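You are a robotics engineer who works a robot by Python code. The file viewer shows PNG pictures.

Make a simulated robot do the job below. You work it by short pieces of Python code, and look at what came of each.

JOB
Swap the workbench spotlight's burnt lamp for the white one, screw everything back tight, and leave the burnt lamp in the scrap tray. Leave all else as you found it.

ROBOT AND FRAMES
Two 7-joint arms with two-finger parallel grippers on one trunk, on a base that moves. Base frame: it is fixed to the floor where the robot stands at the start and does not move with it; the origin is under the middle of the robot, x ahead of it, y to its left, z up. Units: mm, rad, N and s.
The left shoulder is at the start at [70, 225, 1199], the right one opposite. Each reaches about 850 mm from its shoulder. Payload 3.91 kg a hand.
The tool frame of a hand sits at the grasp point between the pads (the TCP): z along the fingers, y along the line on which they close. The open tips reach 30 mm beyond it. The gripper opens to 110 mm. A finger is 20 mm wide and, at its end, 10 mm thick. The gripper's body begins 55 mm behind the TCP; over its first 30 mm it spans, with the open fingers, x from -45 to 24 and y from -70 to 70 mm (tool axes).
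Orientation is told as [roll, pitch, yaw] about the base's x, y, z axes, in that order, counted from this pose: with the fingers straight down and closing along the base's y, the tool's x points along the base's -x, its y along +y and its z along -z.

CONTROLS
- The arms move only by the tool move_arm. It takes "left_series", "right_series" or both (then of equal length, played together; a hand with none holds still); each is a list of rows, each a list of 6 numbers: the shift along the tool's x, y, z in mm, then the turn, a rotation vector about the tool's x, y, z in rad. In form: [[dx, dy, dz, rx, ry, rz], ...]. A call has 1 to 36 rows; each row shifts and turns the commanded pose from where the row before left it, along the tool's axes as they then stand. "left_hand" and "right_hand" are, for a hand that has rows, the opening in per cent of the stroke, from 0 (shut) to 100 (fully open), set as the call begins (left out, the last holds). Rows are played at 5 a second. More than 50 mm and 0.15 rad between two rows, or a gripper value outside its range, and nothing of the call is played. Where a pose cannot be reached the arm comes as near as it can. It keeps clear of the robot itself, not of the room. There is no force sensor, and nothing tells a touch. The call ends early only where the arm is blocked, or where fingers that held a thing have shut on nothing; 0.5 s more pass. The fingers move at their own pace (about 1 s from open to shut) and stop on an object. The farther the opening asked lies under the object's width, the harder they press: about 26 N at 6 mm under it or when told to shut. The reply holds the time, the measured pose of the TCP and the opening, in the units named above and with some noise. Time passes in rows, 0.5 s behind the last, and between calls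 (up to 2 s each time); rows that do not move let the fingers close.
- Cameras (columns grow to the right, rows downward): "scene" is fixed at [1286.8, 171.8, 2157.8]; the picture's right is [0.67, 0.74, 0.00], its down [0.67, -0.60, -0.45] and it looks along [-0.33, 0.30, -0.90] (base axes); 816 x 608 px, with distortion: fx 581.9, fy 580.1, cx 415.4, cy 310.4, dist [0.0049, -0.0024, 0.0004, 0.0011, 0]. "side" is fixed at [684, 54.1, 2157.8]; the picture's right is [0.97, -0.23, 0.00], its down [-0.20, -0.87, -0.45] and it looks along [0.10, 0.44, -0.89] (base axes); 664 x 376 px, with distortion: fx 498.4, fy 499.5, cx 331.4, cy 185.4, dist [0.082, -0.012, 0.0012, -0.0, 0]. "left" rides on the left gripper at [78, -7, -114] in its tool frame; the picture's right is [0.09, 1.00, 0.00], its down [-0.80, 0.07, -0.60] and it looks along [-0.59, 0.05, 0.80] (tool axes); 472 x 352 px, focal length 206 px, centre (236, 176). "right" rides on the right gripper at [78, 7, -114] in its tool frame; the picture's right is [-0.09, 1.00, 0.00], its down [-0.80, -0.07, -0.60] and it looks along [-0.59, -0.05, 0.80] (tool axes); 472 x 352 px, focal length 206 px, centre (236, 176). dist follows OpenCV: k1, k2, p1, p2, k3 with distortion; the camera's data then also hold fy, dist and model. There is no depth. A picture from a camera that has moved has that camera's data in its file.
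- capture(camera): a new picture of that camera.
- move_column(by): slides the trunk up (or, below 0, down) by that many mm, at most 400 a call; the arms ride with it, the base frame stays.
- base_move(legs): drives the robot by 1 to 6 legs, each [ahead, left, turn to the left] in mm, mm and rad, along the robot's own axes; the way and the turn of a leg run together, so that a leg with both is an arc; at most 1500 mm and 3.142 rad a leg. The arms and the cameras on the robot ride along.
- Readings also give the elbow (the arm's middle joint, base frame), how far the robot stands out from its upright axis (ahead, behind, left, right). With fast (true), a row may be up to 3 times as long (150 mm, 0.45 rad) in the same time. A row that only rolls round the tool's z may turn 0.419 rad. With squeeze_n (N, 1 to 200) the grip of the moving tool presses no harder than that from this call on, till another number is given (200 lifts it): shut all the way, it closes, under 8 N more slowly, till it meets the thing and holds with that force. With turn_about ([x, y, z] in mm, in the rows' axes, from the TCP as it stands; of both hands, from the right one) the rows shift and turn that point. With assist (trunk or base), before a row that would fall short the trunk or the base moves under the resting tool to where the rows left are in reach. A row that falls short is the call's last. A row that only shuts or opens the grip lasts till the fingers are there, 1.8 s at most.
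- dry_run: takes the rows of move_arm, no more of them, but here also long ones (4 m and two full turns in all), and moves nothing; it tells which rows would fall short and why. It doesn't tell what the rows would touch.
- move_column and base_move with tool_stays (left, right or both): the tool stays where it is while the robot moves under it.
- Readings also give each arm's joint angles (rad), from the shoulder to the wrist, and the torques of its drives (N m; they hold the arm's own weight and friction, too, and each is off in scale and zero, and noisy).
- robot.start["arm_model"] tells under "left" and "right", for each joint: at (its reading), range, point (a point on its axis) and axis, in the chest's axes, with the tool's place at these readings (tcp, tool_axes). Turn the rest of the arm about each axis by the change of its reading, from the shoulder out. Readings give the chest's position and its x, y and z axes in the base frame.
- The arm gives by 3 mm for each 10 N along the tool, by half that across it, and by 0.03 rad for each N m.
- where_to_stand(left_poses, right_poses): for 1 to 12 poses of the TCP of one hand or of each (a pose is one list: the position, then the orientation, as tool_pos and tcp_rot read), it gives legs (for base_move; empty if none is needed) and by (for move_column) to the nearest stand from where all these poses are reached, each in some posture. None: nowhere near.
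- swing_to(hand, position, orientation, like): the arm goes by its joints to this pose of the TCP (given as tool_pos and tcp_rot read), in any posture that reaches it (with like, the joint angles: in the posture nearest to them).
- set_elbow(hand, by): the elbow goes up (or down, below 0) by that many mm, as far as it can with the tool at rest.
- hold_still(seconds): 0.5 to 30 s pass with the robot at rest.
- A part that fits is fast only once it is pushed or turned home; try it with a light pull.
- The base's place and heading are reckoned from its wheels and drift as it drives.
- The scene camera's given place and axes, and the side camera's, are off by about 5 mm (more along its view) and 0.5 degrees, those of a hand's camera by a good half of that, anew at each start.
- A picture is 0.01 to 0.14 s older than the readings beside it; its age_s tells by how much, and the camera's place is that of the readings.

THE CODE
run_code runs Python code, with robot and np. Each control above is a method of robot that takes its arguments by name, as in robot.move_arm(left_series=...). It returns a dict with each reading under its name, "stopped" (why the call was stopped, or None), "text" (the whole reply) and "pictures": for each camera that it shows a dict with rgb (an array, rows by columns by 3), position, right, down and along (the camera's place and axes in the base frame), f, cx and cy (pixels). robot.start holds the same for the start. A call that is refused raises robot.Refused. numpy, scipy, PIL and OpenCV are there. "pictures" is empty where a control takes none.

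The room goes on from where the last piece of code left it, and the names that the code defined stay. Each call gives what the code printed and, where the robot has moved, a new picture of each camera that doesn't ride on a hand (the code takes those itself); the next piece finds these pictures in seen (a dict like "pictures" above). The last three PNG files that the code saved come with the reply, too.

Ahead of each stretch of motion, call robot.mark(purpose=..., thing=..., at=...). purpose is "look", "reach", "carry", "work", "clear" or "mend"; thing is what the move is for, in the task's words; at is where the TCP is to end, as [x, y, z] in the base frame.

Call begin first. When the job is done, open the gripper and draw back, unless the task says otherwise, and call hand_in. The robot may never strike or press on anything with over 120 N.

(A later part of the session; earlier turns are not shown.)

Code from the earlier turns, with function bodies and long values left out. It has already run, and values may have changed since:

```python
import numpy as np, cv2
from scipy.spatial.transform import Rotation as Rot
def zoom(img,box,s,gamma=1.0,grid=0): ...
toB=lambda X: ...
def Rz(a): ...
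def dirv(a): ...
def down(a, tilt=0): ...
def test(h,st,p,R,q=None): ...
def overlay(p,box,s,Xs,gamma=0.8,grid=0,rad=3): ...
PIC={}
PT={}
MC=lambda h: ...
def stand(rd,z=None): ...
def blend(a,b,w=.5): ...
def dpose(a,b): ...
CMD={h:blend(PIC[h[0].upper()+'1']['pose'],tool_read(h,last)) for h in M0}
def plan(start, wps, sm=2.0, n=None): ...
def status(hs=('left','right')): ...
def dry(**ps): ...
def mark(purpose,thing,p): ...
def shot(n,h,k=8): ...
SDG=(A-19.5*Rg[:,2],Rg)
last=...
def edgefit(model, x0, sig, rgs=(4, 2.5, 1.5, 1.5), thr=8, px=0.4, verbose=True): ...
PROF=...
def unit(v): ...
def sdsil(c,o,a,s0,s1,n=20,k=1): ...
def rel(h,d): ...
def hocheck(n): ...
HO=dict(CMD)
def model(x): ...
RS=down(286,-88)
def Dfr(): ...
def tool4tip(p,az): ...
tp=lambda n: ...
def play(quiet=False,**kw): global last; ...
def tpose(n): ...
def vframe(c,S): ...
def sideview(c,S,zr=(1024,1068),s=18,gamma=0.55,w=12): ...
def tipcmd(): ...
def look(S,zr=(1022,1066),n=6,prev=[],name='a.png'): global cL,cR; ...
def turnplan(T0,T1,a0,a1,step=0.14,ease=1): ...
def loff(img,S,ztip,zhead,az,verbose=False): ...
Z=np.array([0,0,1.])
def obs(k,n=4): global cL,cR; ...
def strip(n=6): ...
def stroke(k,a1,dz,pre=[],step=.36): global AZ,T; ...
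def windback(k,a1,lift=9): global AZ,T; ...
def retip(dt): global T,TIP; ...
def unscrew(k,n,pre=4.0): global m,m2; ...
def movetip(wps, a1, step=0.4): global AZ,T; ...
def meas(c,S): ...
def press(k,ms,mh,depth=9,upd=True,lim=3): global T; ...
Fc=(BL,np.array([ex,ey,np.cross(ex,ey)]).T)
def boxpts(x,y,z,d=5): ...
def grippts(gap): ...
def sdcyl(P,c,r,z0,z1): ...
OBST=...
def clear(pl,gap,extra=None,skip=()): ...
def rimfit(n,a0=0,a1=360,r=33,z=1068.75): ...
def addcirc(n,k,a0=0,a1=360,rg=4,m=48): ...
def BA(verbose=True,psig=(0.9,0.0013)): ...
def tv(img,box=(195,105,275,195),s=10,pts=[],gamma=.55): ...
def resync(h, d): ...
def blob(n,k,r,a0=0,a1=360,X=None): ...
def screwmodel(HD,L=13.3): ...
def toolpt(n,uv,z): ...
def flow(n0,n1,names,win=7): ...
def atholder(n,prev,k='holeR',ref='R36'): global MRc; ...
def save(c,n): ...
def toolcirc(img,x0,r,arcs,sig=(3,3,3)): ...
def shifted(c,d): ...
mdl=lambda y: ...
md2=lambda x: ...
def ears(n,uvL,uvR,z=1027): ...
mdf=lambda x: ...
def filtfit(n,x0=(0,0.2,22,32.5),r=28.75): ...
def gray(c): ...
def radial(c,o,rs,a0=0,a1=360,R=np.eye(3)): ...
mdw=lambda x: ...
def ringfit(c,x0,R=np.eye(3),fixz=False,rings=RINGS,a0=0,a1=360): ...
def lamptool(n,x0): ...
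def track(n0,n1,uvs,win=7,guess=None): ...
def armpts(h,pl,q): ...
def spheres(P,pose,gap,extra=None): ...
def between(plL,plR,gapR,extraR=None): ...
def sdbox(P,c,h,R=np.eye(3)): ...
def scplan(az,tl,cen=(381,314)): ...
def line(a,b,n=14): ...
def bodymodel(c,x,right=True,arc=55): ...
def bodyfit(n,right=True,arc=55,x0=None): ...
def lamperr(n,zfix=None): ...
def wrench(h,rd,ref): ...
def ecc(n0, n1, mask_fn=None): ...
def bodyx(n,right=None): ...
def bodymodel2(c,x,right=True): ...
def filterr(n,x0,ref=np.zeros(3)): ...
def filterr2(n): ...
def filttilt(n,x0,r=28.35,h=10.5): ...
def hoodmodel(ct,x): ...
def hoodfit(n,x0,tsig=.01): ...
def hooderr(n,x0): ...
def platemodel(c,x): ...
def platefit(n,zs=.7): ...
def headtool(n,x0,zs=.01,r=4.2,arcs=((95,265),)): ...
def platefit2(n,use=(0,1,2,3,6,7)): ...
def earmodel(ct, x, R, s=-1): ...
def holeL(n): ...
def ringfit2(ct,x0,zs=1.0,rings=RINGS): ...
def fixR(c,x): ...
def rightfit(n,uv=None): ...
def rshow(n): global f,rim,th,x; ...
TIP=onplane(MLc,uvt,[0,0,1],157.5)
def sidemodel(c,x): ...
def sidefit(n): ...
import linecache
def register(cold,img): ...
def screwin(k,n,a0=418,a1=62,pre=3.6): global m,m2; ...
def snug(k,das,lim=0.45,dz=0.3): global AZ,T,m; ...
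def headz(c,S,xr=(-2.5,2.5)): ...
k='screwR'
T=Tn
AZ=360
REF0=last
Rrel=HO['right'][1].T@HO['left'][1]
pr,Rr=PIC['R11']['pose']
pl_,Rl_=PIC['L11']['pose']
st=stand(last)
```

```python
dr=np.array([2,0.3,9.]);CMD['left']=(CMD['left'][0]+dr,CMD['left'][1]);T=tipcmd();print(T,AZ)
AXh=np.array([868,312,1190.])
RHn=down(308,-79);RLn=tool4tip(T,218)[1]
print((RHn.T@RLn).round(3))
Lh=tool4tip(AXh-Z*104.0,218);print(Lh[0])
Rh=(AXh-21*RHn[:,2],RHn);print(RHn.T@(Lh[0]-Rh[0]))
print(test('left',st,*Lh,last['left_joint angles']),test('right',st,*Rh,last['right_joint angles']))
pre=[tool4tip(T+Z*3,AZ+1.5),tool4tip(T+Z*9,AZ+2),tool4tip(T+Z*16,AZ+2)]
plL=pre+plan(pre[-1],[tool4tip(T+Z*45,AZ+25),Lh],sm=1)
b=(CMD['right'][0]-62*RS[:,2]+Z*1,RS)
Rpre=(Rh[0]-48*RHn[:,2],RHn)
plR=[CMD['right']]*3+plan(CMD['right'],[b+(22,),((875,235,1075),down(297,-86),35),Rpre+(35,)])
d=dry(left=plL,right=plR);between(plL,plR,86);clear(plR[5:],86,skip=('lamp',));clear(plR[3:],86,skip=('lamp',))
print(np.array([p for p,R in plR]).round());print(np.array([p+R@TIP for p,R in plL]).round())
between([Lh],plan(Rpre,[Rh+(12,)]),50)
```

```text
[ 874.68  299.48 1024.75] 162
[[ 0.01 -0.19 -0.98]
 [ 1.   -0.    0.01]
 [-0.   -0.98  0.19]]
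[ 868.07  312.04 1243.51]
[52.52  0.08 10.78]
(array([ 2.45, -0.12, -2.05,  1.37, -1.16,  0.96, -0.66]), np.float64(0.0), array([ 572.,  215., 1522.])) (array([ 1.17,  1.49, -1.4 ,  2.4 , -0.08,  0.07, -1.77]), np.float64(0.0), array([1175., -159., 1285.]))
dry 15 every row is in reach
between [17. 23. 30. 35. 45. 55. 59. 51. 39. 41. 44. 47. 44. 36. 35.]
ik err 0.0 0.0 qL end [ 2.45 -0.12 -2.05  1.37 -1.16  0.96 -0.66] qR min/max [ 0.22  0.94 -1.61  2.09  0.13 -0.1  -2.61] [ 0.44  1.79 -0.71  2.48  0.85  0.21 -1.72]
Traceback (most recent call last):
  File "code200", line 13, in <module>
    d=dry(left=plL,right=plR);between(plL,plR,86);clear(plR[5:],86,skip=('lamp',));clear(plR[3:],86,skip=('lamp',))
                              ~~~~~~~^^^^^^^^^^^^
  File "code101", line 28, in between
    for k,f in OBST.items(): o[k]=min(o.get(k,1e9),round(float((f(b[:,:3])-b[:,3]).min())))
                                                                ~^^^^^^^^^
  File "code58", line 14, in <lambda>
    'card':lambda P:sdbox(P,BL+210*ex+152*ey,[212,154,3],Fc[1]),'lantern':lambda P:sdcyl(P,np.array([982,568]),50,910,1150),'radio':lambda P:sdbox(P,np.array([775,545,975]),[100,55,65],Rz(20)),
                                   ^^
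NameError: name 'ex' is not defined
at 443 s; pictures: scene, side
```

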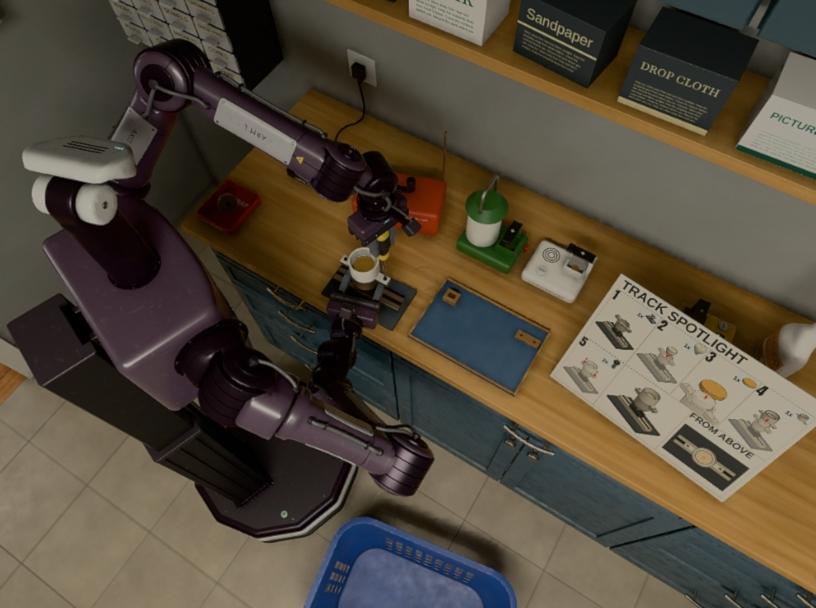

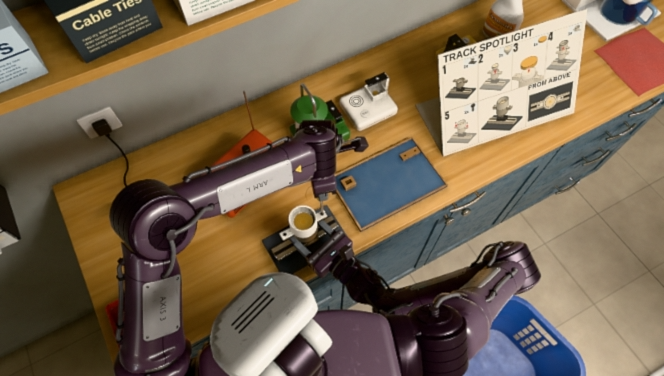

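```python
ex=Fc[1][:,0];ey=Fc[1][:,1]
AXh=np.array([872,312,1188.])
RHn=down(318,-79)
Lh=tool4tip(AXh-Z*104.0,228)
Rh=(AXh-21*RHn[:,2],RHn);print(RHn.T@(Lh[0]-Rh[0]),(RHn.T@Lh[1]).round(2))
plL=pre+plan(pre[-1],[tool4tip(T+Z*45,AZ+30),Lh],sm=1)
b=(CMD['right'][0]-64*RS[:,2]+Z*1,RS)
Rpre=(Rh[0]-48*RHn[:,2],RHn)
plR=[CMD['right']]*4+plan(CMD['right'],[b+(22,),((882,232,1075),down(302,-86),35),Rpre+(35,)])
d=dry(left=plL,right=plR);between(plL,plR,86);clear(plR[7:],86,skip=('lamp',));clear(plR[3:],86,skip=('lamp',))
print(np.array([p for p,R in plR]).round());print(np.array([p+R@TIP for p,R in plL]).round())
between([Lh],plan(Rpre,[Rh+(12,)]),50)
```

```text
[52.52  0.08 10.78] [[ 0.01 -0.19 -0.98]
 [ 1.   -0.    0.01]
 [-0.   -0.98  0.19]]
dry 16 every row is in reach
between [17. 23. 30. 34. 41. 49. 57. 60. 51. 38. 39. 41. 45. 43. 35. 35.]
ik err 0.0 0.0 qL end [ 2.44 -0.14 -2.05  1.35 -1.16  0.96 -0.49] qR min/max [ 0.22  0.94 -1.61  2.09 -0.02 -0.1  -2.62] [ 0.44  1.69 -0.65  2.39  0.85  0.47 -1.76]
right arm links {'body': 66, 'hood': 67, 'ears': 86, 'track': 87, 'plate': 67, 'bench': 53, 'tray': 108}
clear {'body': (24.9, 0), 'hood': (26.2, 0), 'ears': (14.3, 0)}
clear {'body': (8.9, 0), 'hood': (21.7, 0), 'ears': (7.3, 2), 'track': (35.7, 0), 'plate': (33.9, 0), 'bench': (39.9, 0)}
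[[ 826.  286.  997.]
 [ 826.  286.  997.]
 [ 826.  286.  997.]
 [ 826.  286.  997.]
 [ 827.  280.  997.]
 [ 831.  267.  998.]
 [ 837.  248.  999.]
 [ 845.  233. 1006.]
 [ 856.  227. 1025.]
 [ 871.  230. 1053.]
 [ 883.  235. 1083.]
 [ 894.  242. 1113.]
 [ 904.  251. 1143.]
 [ 913.  259. 1173.]
 [ 920.  264. 1193.]
 [ 922.  267. 1201.]]
[[ 875.  299. 1028.]
 [ 875.  299. 1034.]
 [ 875.  299. 1041.]
 [ 875.  299. 1044.]
 [ 875.  299. 1052.]
 [ 875.  299. 1059.]
 [ 875.  300. 1066.]
 [ 874.  301. 1071.]
 [ 874.  303. 1074.]
 [ 873.  306. 1077.]
 [ 873.  308. 1080.]
 [ 872.  311. 1083.]
 [ 872.  312. 1084.]]
between [18. 17. 17. 17. 17. 16.]
ik err 0.0 0.0 qL end [ 2.44 -0.14 -2.05  1.35 -1.16  0.96 -0.49] qR min/max [ 0.84  1.44 -1.39  2.28 -0.2   0.32 -1.82] [ 1.21  1.62 -1.01  2.31 -0.12  0.46 -1.79]
right arm links {}
at 443 s; pictures: scene, side
```

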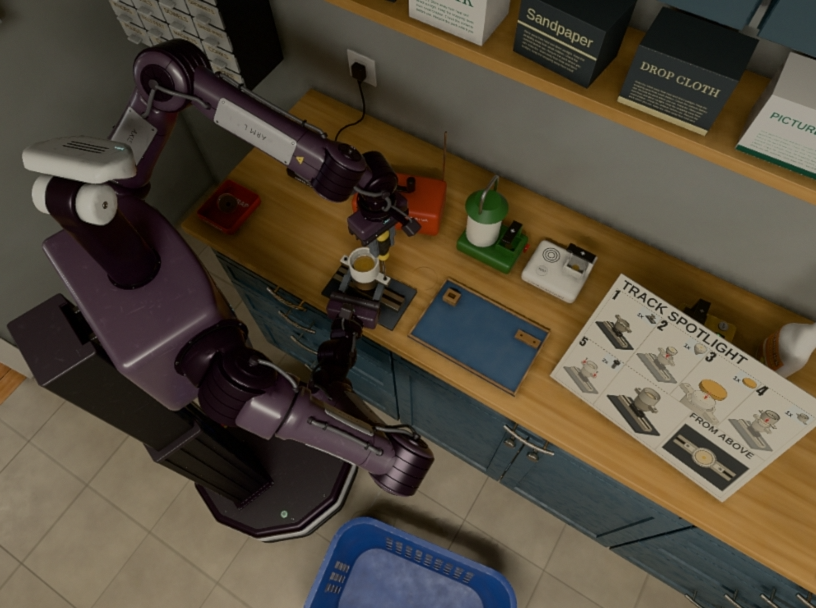

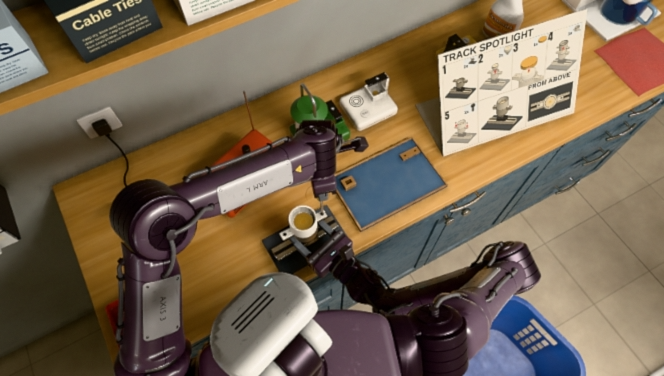

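```python
mark('clear','right screw and spotlight body',Lh[0])
play(left=plL[:4],right=plR[:4],right_gap=86,quiet=True)
print(last['right_finger_gap'])
cF=shot('R122','right',16)
im=np.hstack([zoom(PIC['R15']['p']['avg'],(125,20,350,200),4.3,0.8),zoom(cF['avg'],(125,20,350,200),4.3,0.8)]);save(im,'b.png')
if last['right_finger_gap']>80:
    mark('reach','screwdriver (handover to the right hand)',Rh[0])
    play(left=plL[4:],right=plR[4:])
    c=shot('R123','right',12);cl=shot('L123','left',8)
    save(np.hstack([zoom(c['avg'],(120,0,350,220),4,0.7,10),zoom(cl['avg'],(120,0,350,220),4,0.7,10)]),'a.png')
```

```text
86.1
R122 cam-cmd [-0.4   0.06  1.73  0.65  4.77  2.59] read-cmd [ 0.88 -1.28  0.71  0.13  4.56  2.49]
left cmd [ 872.06  312.06 1241.51] read-cmd [ 0.91  2.46 -0.31 -1.73  0.25 -2.15] gap 28.9 
   q [ 2.42 -0.14 -2.01  1.33 -1.23  0.93 -0.52] tau [10.56  5.43  5.74 -4.33  0.15 -0.19 -0.06] elbow [ 574.  222. 1516.] chest z 1297.9
right cmd [ 922.33  266.68 1201.17] read-cmd [-0.35 -2.56  1.63  1.28  4.5   1.86] gap 86.1 
   q [ 1.41  1.67 -1.58  2.33 -0.14  0.48 -1.79] tau [ 4.42  2.22  4.84  1.28  2.36 -0.16 -0.15] elbow [1155. -201. 1298.] chest z 1297.9
   [' [2.967, -3.665]', ' [4.712, -1.222]']
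R123 cam-cmd [-1.65 -1.81  2.14  1.64  4.34  1.6 ] read-cmd [-0.35 -2.56  1.63  1.28  4.5   1.86]
L123 cam-cmd [ 1.13  1.41 -0.91 -1.24 -0.81 -0.38] read-cmd [ 0.91  2.46 -0.31 -1.73  0.25 -2.15]
at 447 s; pictures: scene, side, b.png, a.png
```

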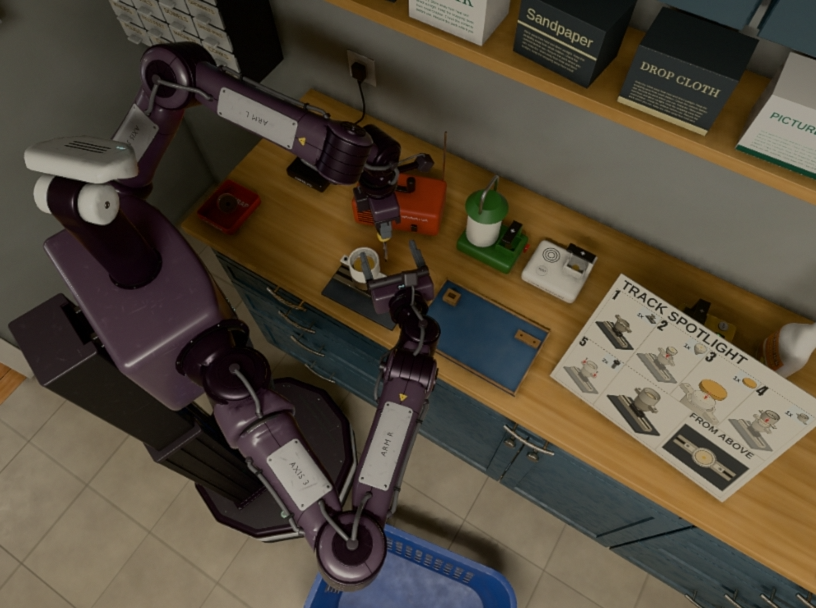

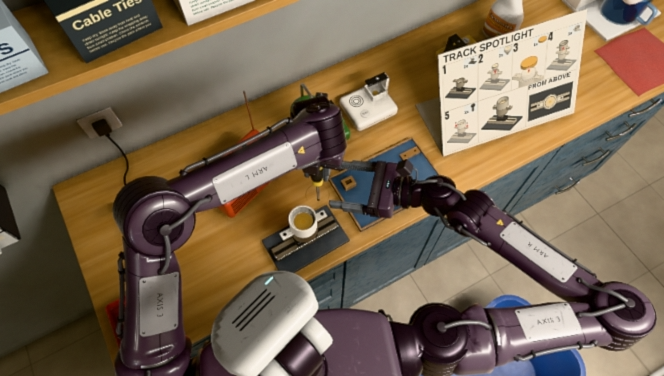

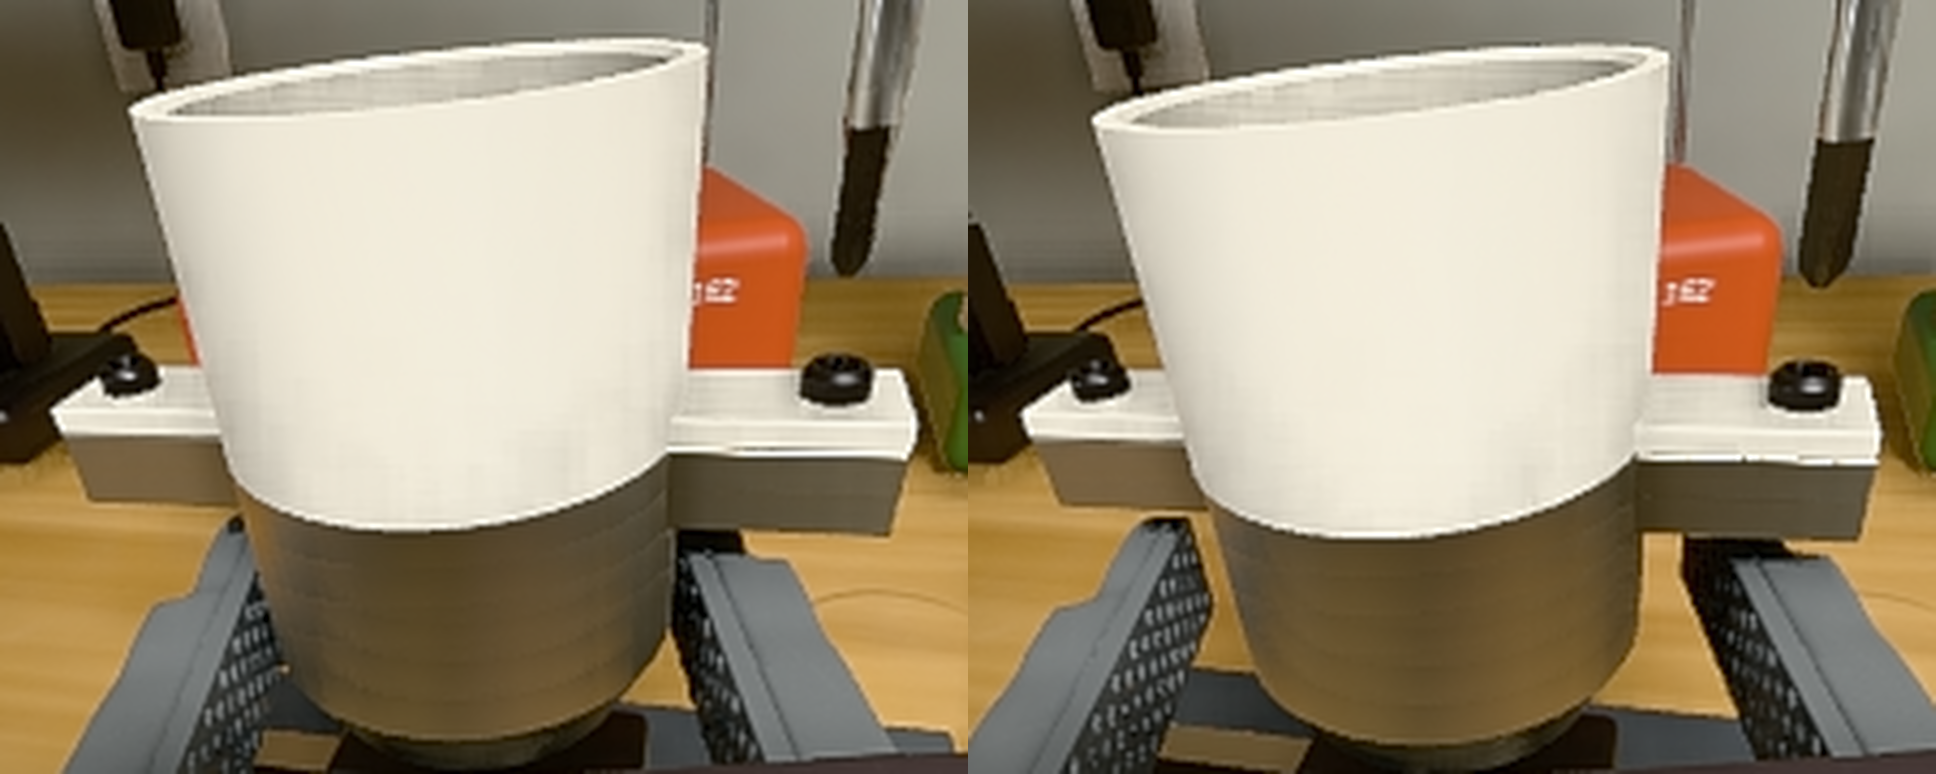

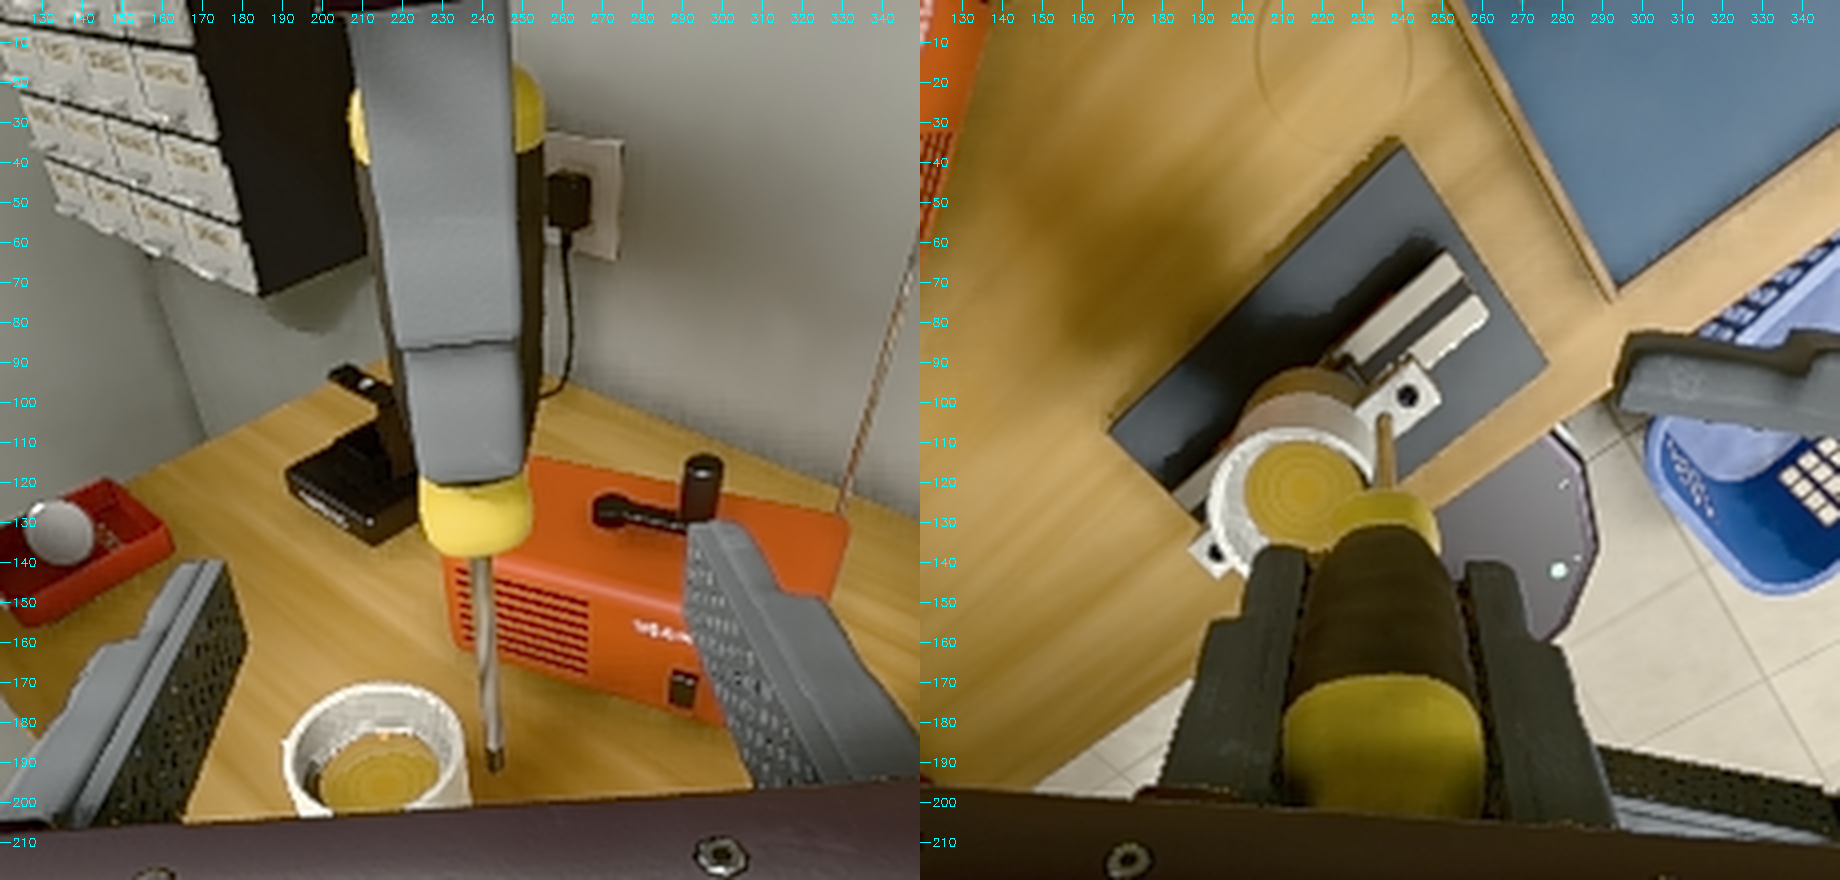

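```python
def hofit(nR,nL,name=None):
    mr=dict(MC('right'),avg=PIC[nR]['p']['avg']);pr,Rr=PIC[nR]['pose'];pl_,Rl_=PIC[nL]['pose']
    p0=Rr.T@(pl_-pr);R0_=Rr.T@Rl_
    def mod(x):
        p=p0+x[:3];R=Rot.from_rotvec(x[3:6]/100).as_matrix()@R0_
        zt=np.linspace(-22,4,10);off=np.interp(zt,[-25,-15,-5,5],[35,35,34,33]);L=[]
        for s in(-1,1): L.append((mr,np.c_[np.full(10,s*10.3),off,zt]@R.T+p))
        for s in(-1,1): L.append((mr,np.c_[np.full(6,s*10.3),np.full(6,26.),np.linspace(12,25,6)]@R.T+p))
        L.append((mr,np.c_[np.linspace(-7,7,10),np.full(10,24.),np.full(10,30.5)]@R.T+p))
        a=R@unit(TIP-[0,0,-10]);o=p+R@TIP-184.5*a
        return L+sdsil(mr,o,a,108,160,14,k=.85)+sdsil(mr,o,a,83,90,6,k=1.0)
    x=edgefit(mod,np.zeros(6),[2,2,2,.7,.7,.7],rgs=(3,2,1.5,1.2),thr=4)
    p=p0+x[:3];R=Rot.from_rotvec(x[3:6]/100).as_matrix()@R0_;a=R@unit(TIP-[0,0,-10]);o=p+R@TIP-184.5*a
    print(nR,'by readings',p0,'by picture',p,'axis',a,'collar point',o+82*a)
    return overlay(mr,(160,0,310,220),4,[X for _,X in mod(x)],0.7,10)
save(np.hstack([hofit('R11','L11'),hofit('R123','L123')]),'a.png')
```

```text
fit [-5.58 -0.7   7.82 -0.32  0.18 -0.57] sd [0.35 0.2  0.55 0.6  0.69 0.38] mad px 0.2
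R11 by readings [52.59  0.69  8.25] by picture [47.01 -0.01 16.07] axis [-0.98  0.    0.2 ] collar point [-6.83  0.01 27.33]
fit [-3.78 -0.45  7.78 -0.47  0.12  0.93] sd [0.4  0.26 0.93 0.78 0.7  0.44] mad px 0.27
R123 by readings [50.06  4.55 60.69] by picture [46.28  4.11 68.47] axis [-0.98 -0.01  0.19] collar point [-7.75  3.62 78.74]
at 447 s; pictures: a.png
```

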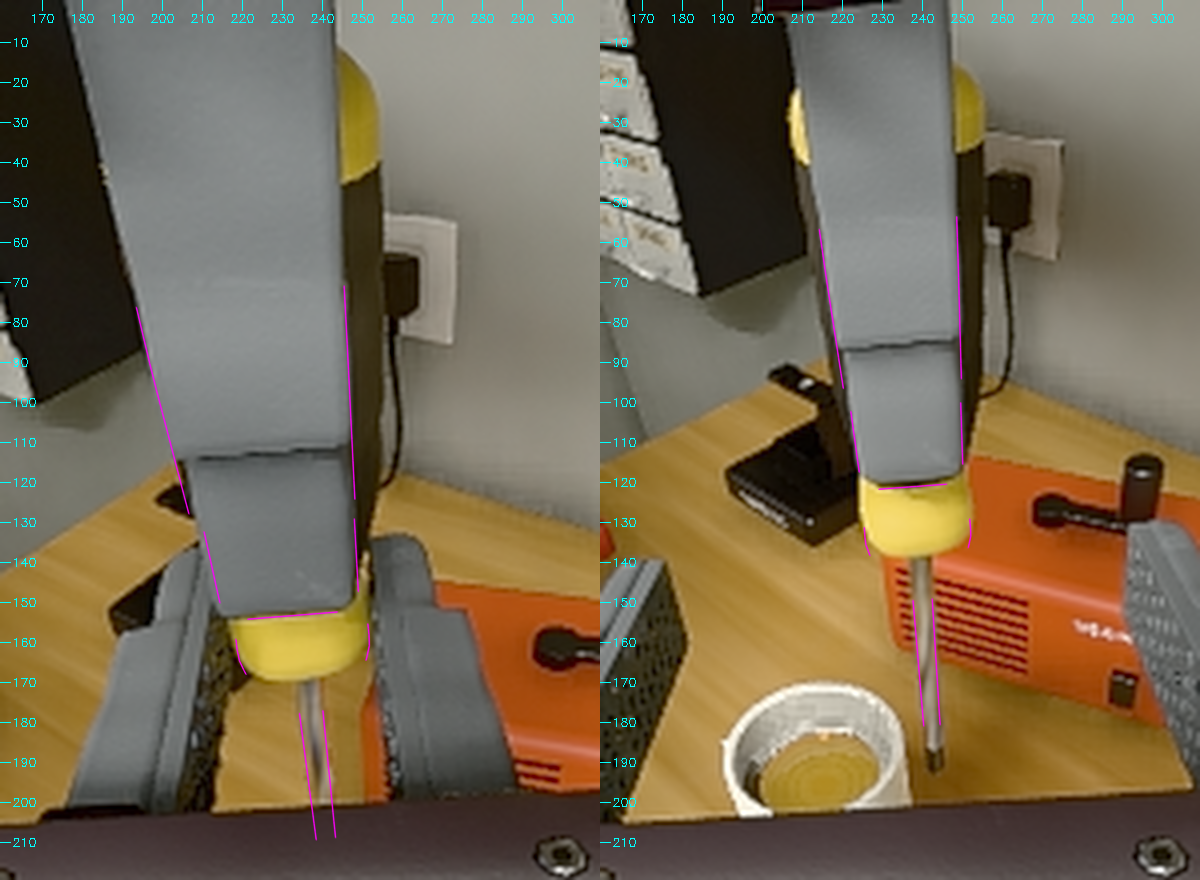

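```python
tg=rel('right',[-1.9,3.7,50.5])
mark('reach','screwdriver (handover to the right hand)',tg[0])
play(right=plan(CMD['right'],[tg+(14,)]),right_gap=44)
c=shot('R124','right',12);cl=shot('L124','left',8)
save(np.hstack([hofit('R11','L11'),hofit('R124','L124'),zoom(PIC['L11']['p']['avg'],(190,90,290,200),8,0.7)[:,:440],zoom(cl['avg'],(190,90,290,200),8,0.7)[:,:440]]),'a.png')
save(np.hstack([zoom(PIC['L11']['p']['avg'],(190,90,330,200),6,0.7,10),zoom(cl['avg'],(190,90,330,200),6,0.7,10)]),'b.png')
```

```text
right cmd [ 888.24  302.36 1189.66] read-cmd [-1.1  -1.63  3.14  3.73 -0.36  5.35] gap 43.9 
   q [ 1.38  1.47 -1.58  2.28 -0.12  0.33 -1.8 ] tau [ 6.47  3.01  5.29  1.4   2.22 -0.13 -0.05] elbow [1173. -149. 1291.] chest z 1297.9
   [' [4.712, -1.222]']
R124 cam-cmd [-2.85 -1.24  2.57  4.3   0.11  3.11] read-cmd [-1.1  -1.63  3.14  3.73 -0.36  5.35]
L124 cam-cmd [ 1.06  1.54 -0.91 -1.32 -0.89 -0.64] read-cmd [ 0.84  2.58 -0.31 -1.73  0.25 -2.15]
fit [-5.58 -0.7   7.82 -0.32  0.18 -0.57] sd [0.35 0.2  0.55 0.6  0.69 0.38] mad px 0.2
R11 by readings [52.59  0.69  8.25] by picture [47.01 -0.01 16.07] axis [-0.98  0.    0.2 ] collar point [-6.83  0.01 27.33]
fit [-2.56 -0.62  7.57 -0.12 -9.17  0.03] sd [0.29 0.19 0.49 0.56 2.18 0.31] mad px 0.2
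R124 by readings [51.03  1.17  9.23] by picture [48.46  0.55 16.8 ] axis [-1.  -0.   0.1] collar point [-6.29  0.24 22.11]
scaled by 0.9519230769230769
at 449 s; pictures: scene, side, a.png, b.png
```

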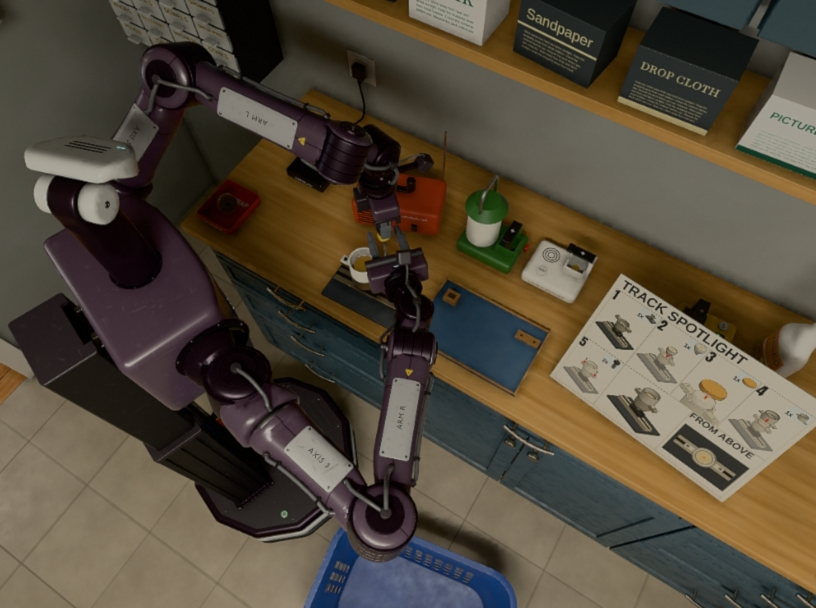

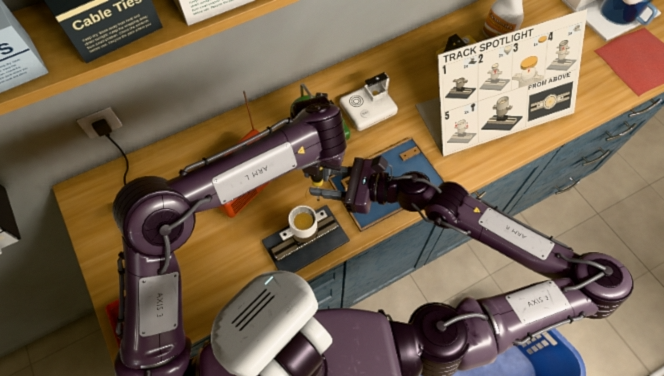

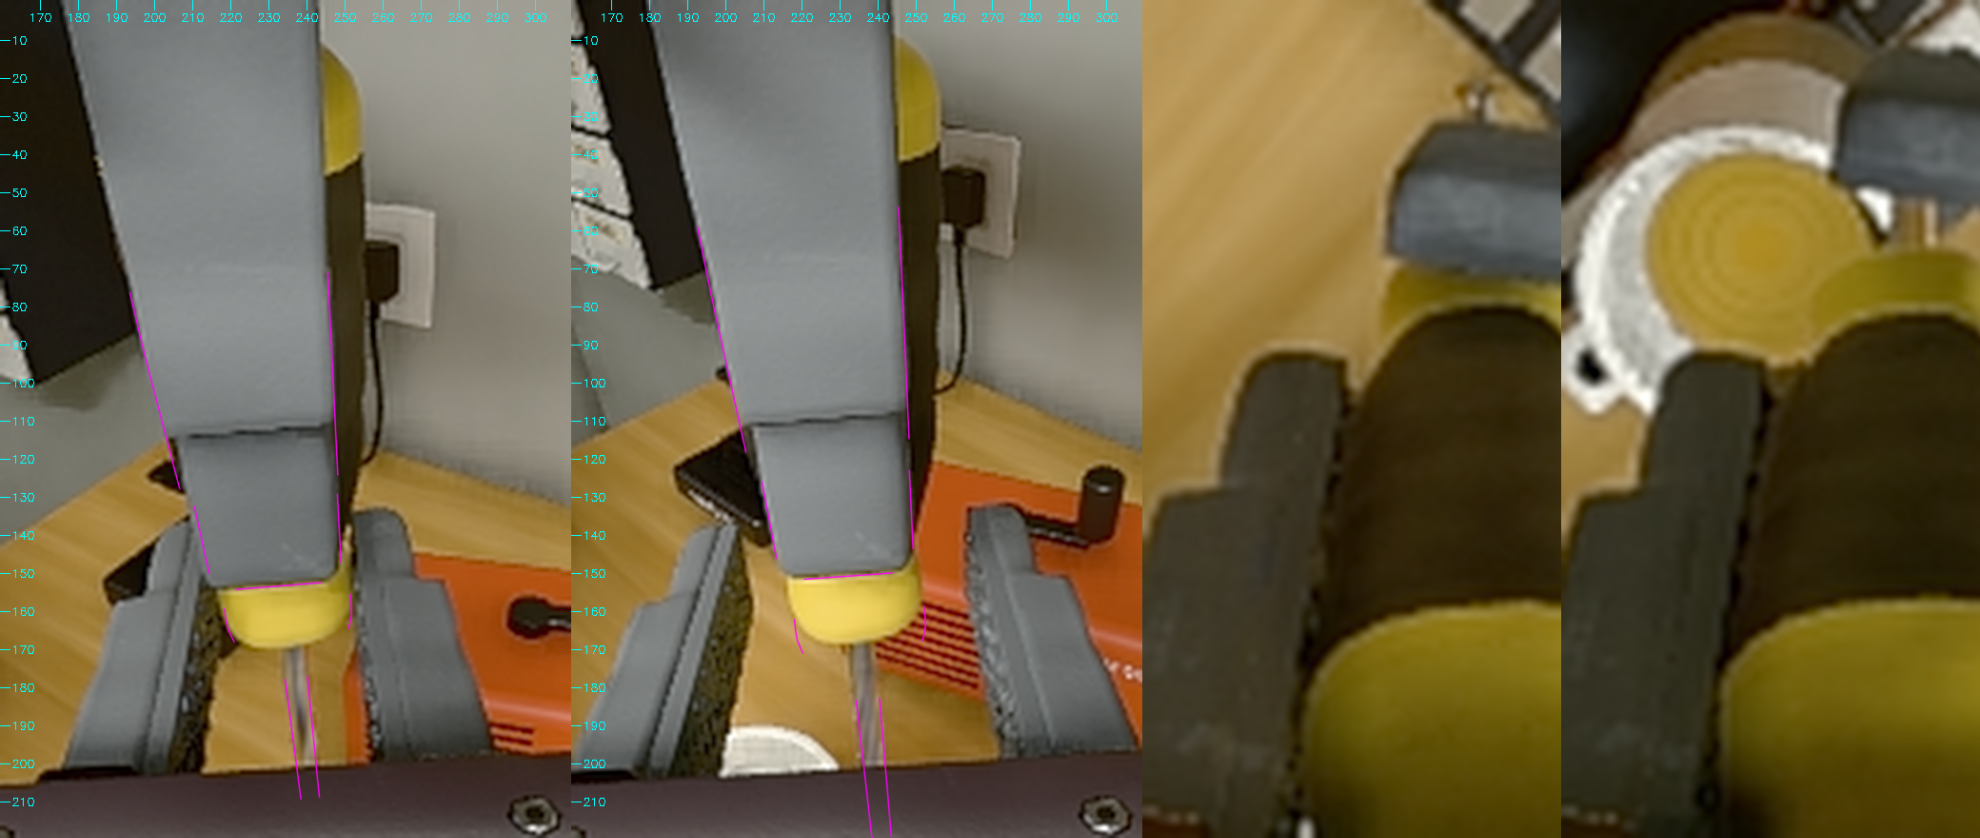

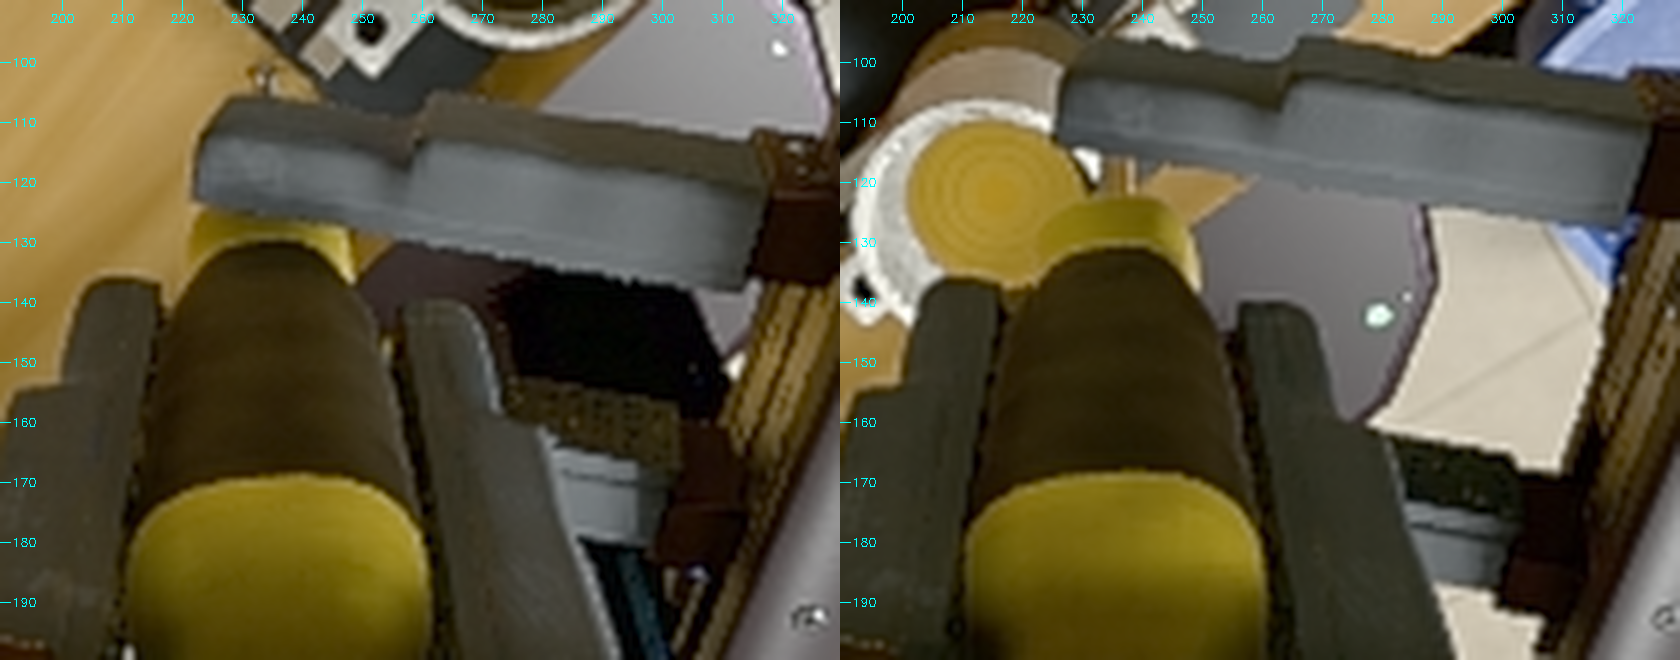

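```python
play(right=[CMD['right']],right_gap=0,squeeze_n=200)
c=shot('R125','right',8);cl=shot('L125','left',4);status(('left',))
save(np.hstack([zoom(PIC['R11']['p']['avg'],(160,0,310,220),4,0.7,10),zoom(c['avg'],(160,0,310,220),4,0.7,10),zoom(cl['avg'],(200,90,290,200),8,0.7,10)]),'a.png')
print(SDG[0],[ (n,tpose(n)[0].round(1),dpose((tpose(n)[0],down(11.5,8)),tpose(n))[3:]) for n in('R3','R4','R5','R6')])
print(toB(robot.start['left_tool_pos']),robot.start['left_tool_pos'],robot.start['right_tool_pos'])
```

```text
right cmd [ 888.24  302.36 1189.66] read-cmd [-0.96 -1.88  2.74  1.27 -0.87  2.21] gap 26.2 
   q [ 1.38  1.48 -1.58  2.29 -0.12  0.33 -1.8 ] tau [ 6.47  2.96  5.45  1.29  2.67 -0.06 -0.07] elbow [1173. -149. 1291.] chest z 1297.9
   [' [4.712, -1.222]']
R125 cam-cmd [-2.71 -1.58  2.21  3.31  1.36  2.56] read-cmd [-0.96 -1.88  2.74  1.27 -0.87  2.21]
L125 cam-cmd [ 1.1   1.47 -0.59 -1.83 -1.09 -0.33] read-cmd [ 0.82  2.49 -0.01 -1.73  0.25 -2.15]
left cmd [ 872.06  312.06 1241.51] read-cmd [ 0.82  2.49 -0.01 -1.73  0.25 -2.15] gap 28.9 
   q [ 2.42 -0.14 -2.    1.33 -1.23  0.93 -0.52] tau [10.24  5.06  5.2  -4.25  0.08 -0.1  -0.08] elbow [ 574.  222. 1516.] chest z 1297.9
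[1125.94  291.66  950.31] [('R3', array([1119.3,  288.3, 1012.8]), array([ 3.14, -1.34, -1.  ])), ('R4', array([1125.2,  291.7,  953.9]), array([ 4.2 , -1.13, -3.7 ])), ('R5', array([1125.3,  291.3,  954. ]), array([ 3.01, -3.18, -3.7 ])), ('R6', array([1118.1,  290.3,  995.5]), array([ -1.09,  37.63, -59.73]))]
[ 361.5   308.12 1188.8 ] [259.1, 398.1, 1188.8] [435.5, 79.2, 1168.1]
at 450 s; pictures: scene, side, a.png
```

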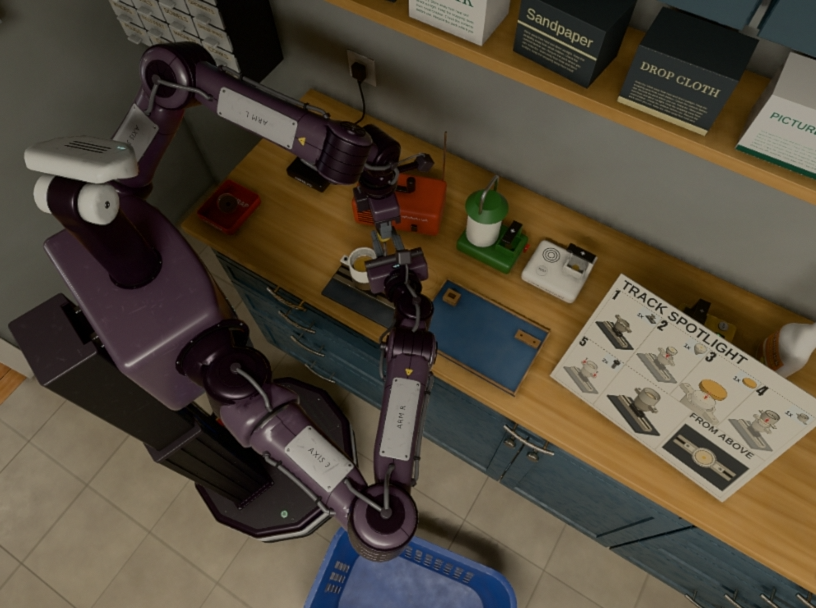

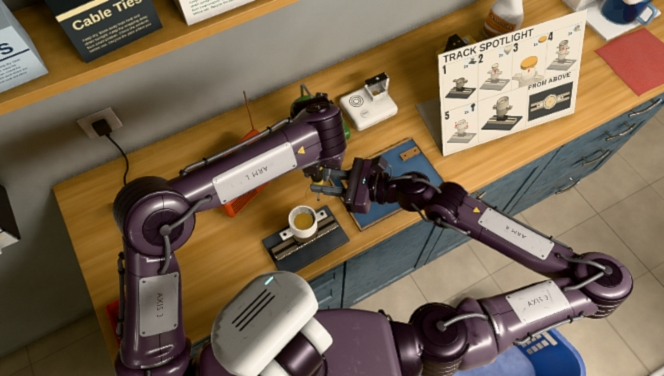

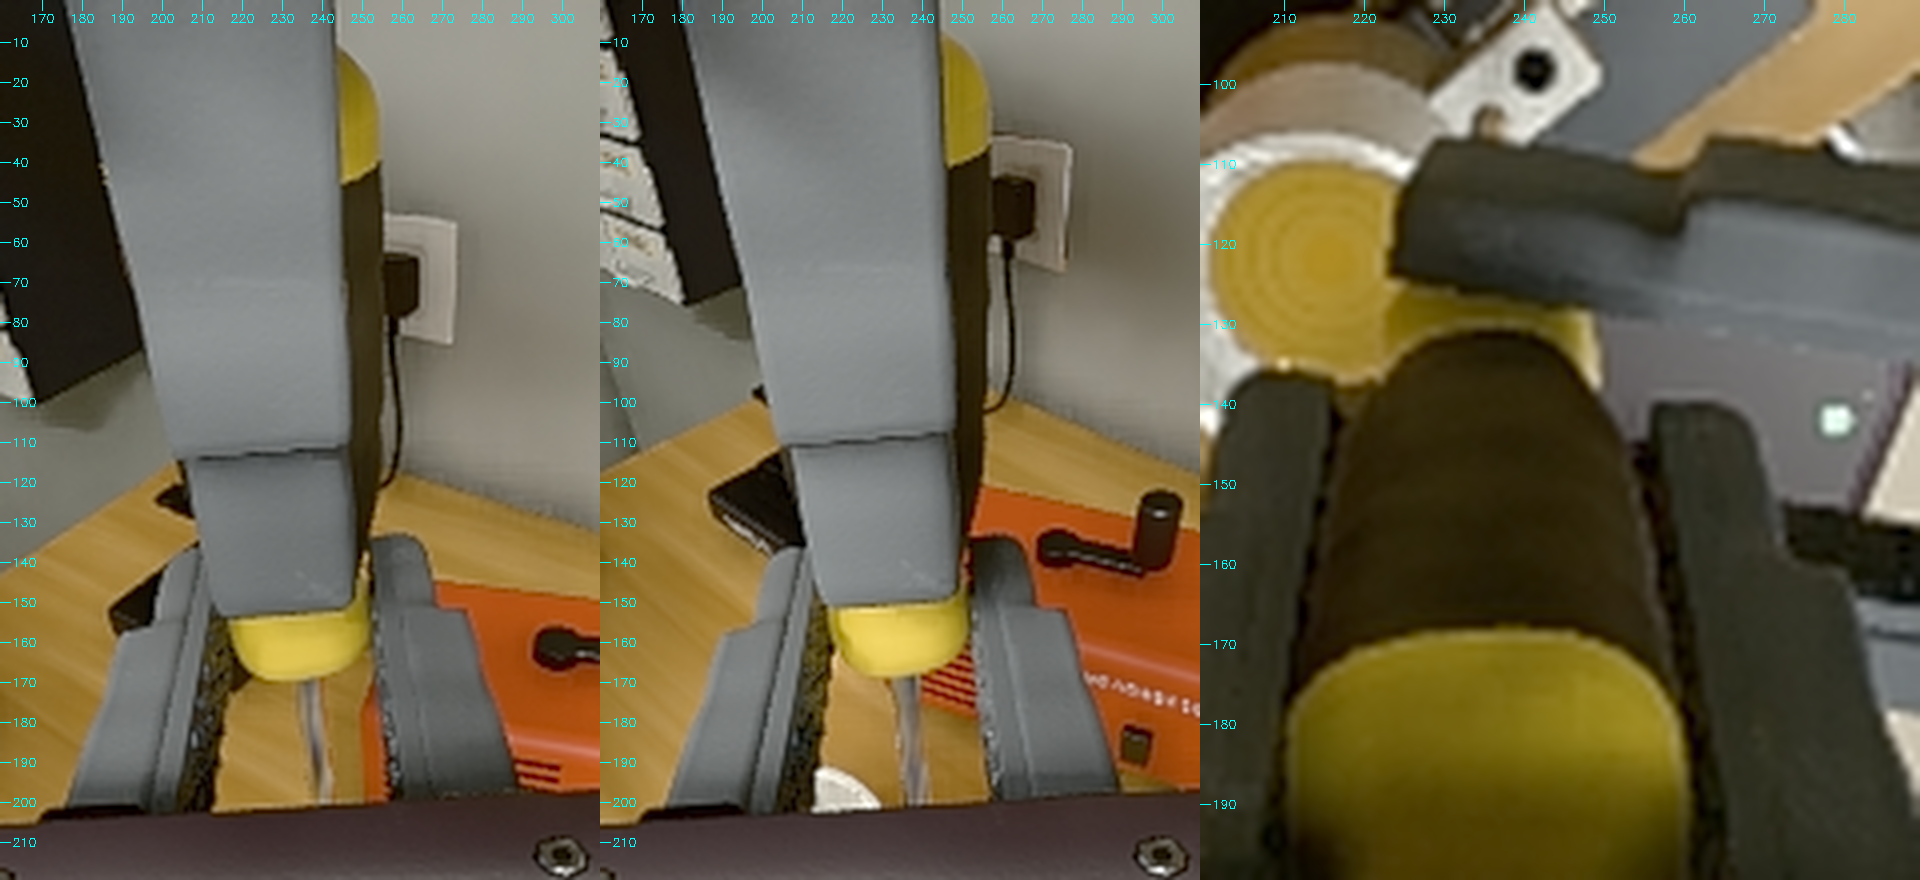

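```python
aR=unit([-.98,0,.19]);oR=np.array([52.8,.5,10.])-27*aR
ss=np.linspace(0,184.5,30);rr=np.interp(ss,*PROF.T);nz=unit(np.cross(aR,[0,1,0]))
SDR=np.vstack([oR+ss[:,None]*aR+rr[:,None]*d for d in(nz*.85,-nz*.85,np.array([0,1.,0]),np.array([0,-1.,0]))])
pL,RL_=CMD['left']
w1=(pL+dirv(228)*42+Z*22,RL_,20)
plL=plan(CMD['left'],[w1,((640,250,1290),down(228))])
Rg=down(11.5,8);PRE=(np.array([1124,291.5,992.]),Rg)
mid=blend(CMD['right'],PRE,.3);mid[0][:]=[1010,298,1170]
mid2=blend(CMD['right'],PRE,.85);mid2[0][:]=[1112,292,1055]
plR=[CMD['right']]*4+plan(CMD['right'],[mid,mid2,PRE+(25,)])
d=dry(left=plL,right=plR);clear(plR,26,SDR,skip=('lamp',));clear(plR[7:],26,SDR,skip=('lamp',));clear(plL,52)
between(plL,plR,26)
print(np.array([np.r_[p,p+R@(oR+184.5*aR)] for p,R in plR]).round())
```

```text
dry 20 every row is in reach
clear {'hood': (24.1, 0), 'tray': (38.5, 19)}
clear {'tray': (38.5, 12)}
clear {}
between [  6.   1.  13.  35.  74. 127. 189. 246. 281. 285. 285. 285. 285. 285. 285. 285. 285. 285. 285. 285.]
ik err 0.0 0.0 qL end [ 2.74  0.62 -1.9   2.16 -1.39  0.99 -0.5 ] qR min/max [ 0.89  0.85 -2.19  1.61 -1.25  0.06 -2.95] [ 2.02  1.45 -0.98  2.27 -0.15  0.62 -1.81]
right arm links {}
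[[ 888.  302. 1190.  874.  316. 1082.]
 [ 888.  302. 1190.  874.  316. 1082.]
 [ 888.  302. 1190.  874.  316. 1082.]
 [ 888.  302. 1190.  874.  316. 1082.]
 [ 897.  302. 1188.  885.  315. 1080.]
 [ 918.  301. 1185.  915.  311. 1076.]
 [ 948.  300. 1180.  957.  307. 1071.]
 [ 979.  299. 1175. 1000.  303. 1068.]
 [1005.  298. 1167. 1038.  300. 1063.]
 [1024.  297. 1154. 1068.  299. 1054.]
 [1038.  296. 1139. 1093.  297. 1044.]
 [1052.  296. 1123. 1117.  297. 1035.]
 [1066.  295. 1107. 1141.  298. 1028.]
 [1080.  294. 1091. 1163.  299. 1021.]
 [1094.  293. 1076. 1184.  301. 1015.]
 [1106.  292. 1059. 1202.  304. 1008.]
 [1115.  292. 1038. 1215.  307.  996.]
 [1120.  292. 1015. 1222.  310.  982.]
 [1123.  292.  998. 1227.  312.  971.]
 [1124.  292.  992. 1228.  313.  967.]]
at 450 s; pictures: scene, side
```

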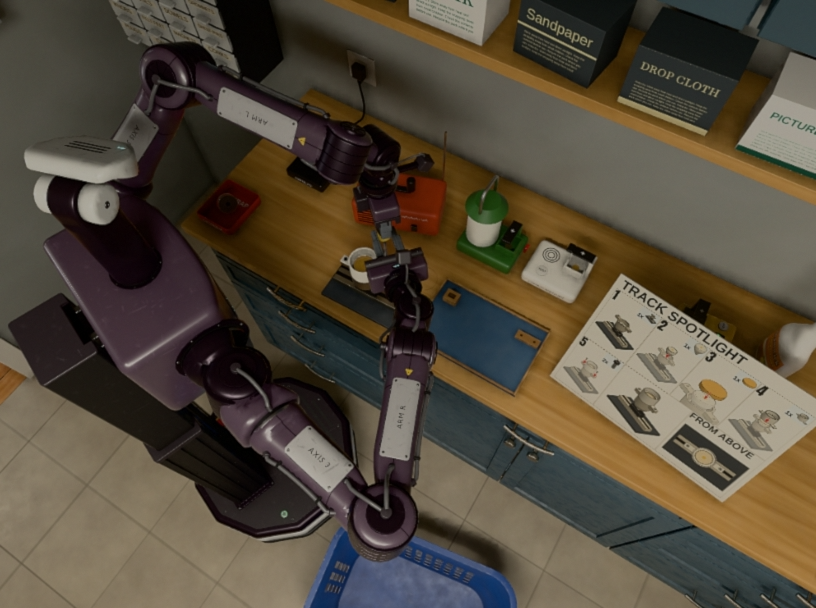

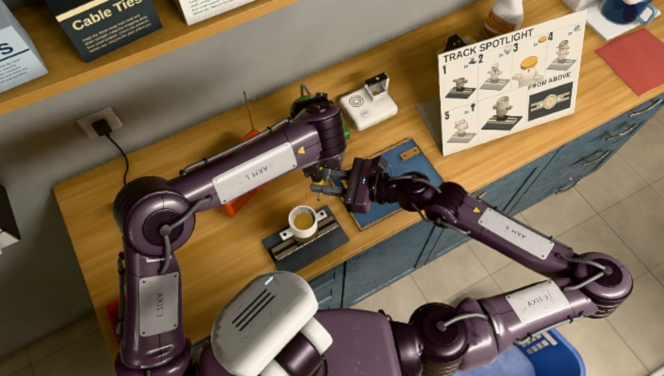

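```python
PRE=(np.array([1121.5,291.5,990.]),Rg)
mid2=blend(CMD['right'],PRE,.85);mid2[0][:]=[1109,292,1055]
plR=[CMD['right']]*4+plan(CMD['right'],[mid,mid2,PRE+(25,)])
mark('clear','screwdriver (left hand lets go)',plL[-1][0])
play(left=[CMD['left']],left_gap=46,quiet=True);print(last['left_finger_gap'],last['right_finger_gap'])
if last['left_finger_gap']>42 and last['right_finger_gap']>24:
    mark('carry','screwdriver',(1122,291,955))
    play(left=plL,right=plR)
c=shot('R126','right',12)
save(np.hstack([zoom(PIC['R6']['p']['avg'],(110,0,360,220),4,0.7,10),zoom(c['avg'],(110,0,360,220),4,0.7,10)]),'a.png')
print({k:PT[k] for k in PT if 'tray' in k or k=='tip'})
```

```text
46.2 26.2
left cmd [ 640.  250. 1290.] read-cmd [-2.03  0.32 -2.7  -0.67 -0.74  0.86] gap 46.2 
   q [ 2.81  0.61 -1.96  2.18 -1.31  1.02 -0.47] tau [ 5.42 -0.82  5.05 -4.75  0.15 -0.14 -0.11] elbow [ 333.  185. 1541.] chest z 1298.9
right cmd [1121.5  291.5  990. ] read-cmd [ 1.26  0.13 -1.1  -1.66 -1.75  5.03] gap 26.0 
   q [ 1.9   0.87 -2.19  1.63 -1.22  0.04 -2.95] tau [12.5  -1.38  5.13 -3.02 -0.2  -0.32 -0.12] elbow [1147.   20. 1353.] chest z 1298.9
   [' [2.443, -3.491]', ' [5.934, -0.175]']
R126 cam-cmd [ 1.24  0.17 -1.95  1.55 -0.07  3.64] read-cmd [ 1.26  0.13 -1.1  -1.66 -1.75  5.03]
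scaled by 0.99
{'tip': array([1225.06,  310.96,  930.75]), 'trayFL': array([963.64, 249.34, 921.83]), 'trayFR': array([1238.9 ,  250.7 ,  921.64]), 'trayBR': array([1237.04,  430.87,  921.96]), 'trayFLi': array([968.66, 255.13, 923.87]), 'trayFRi': array([1235.7,  255. ,  924.8]), 'trayBRi': array([1234.84,  422.67,  923.48]), 'trayBLi': array([967.82, 424.8 , 922.88])}
at 455 s; pictures: scene, side, a.png
```

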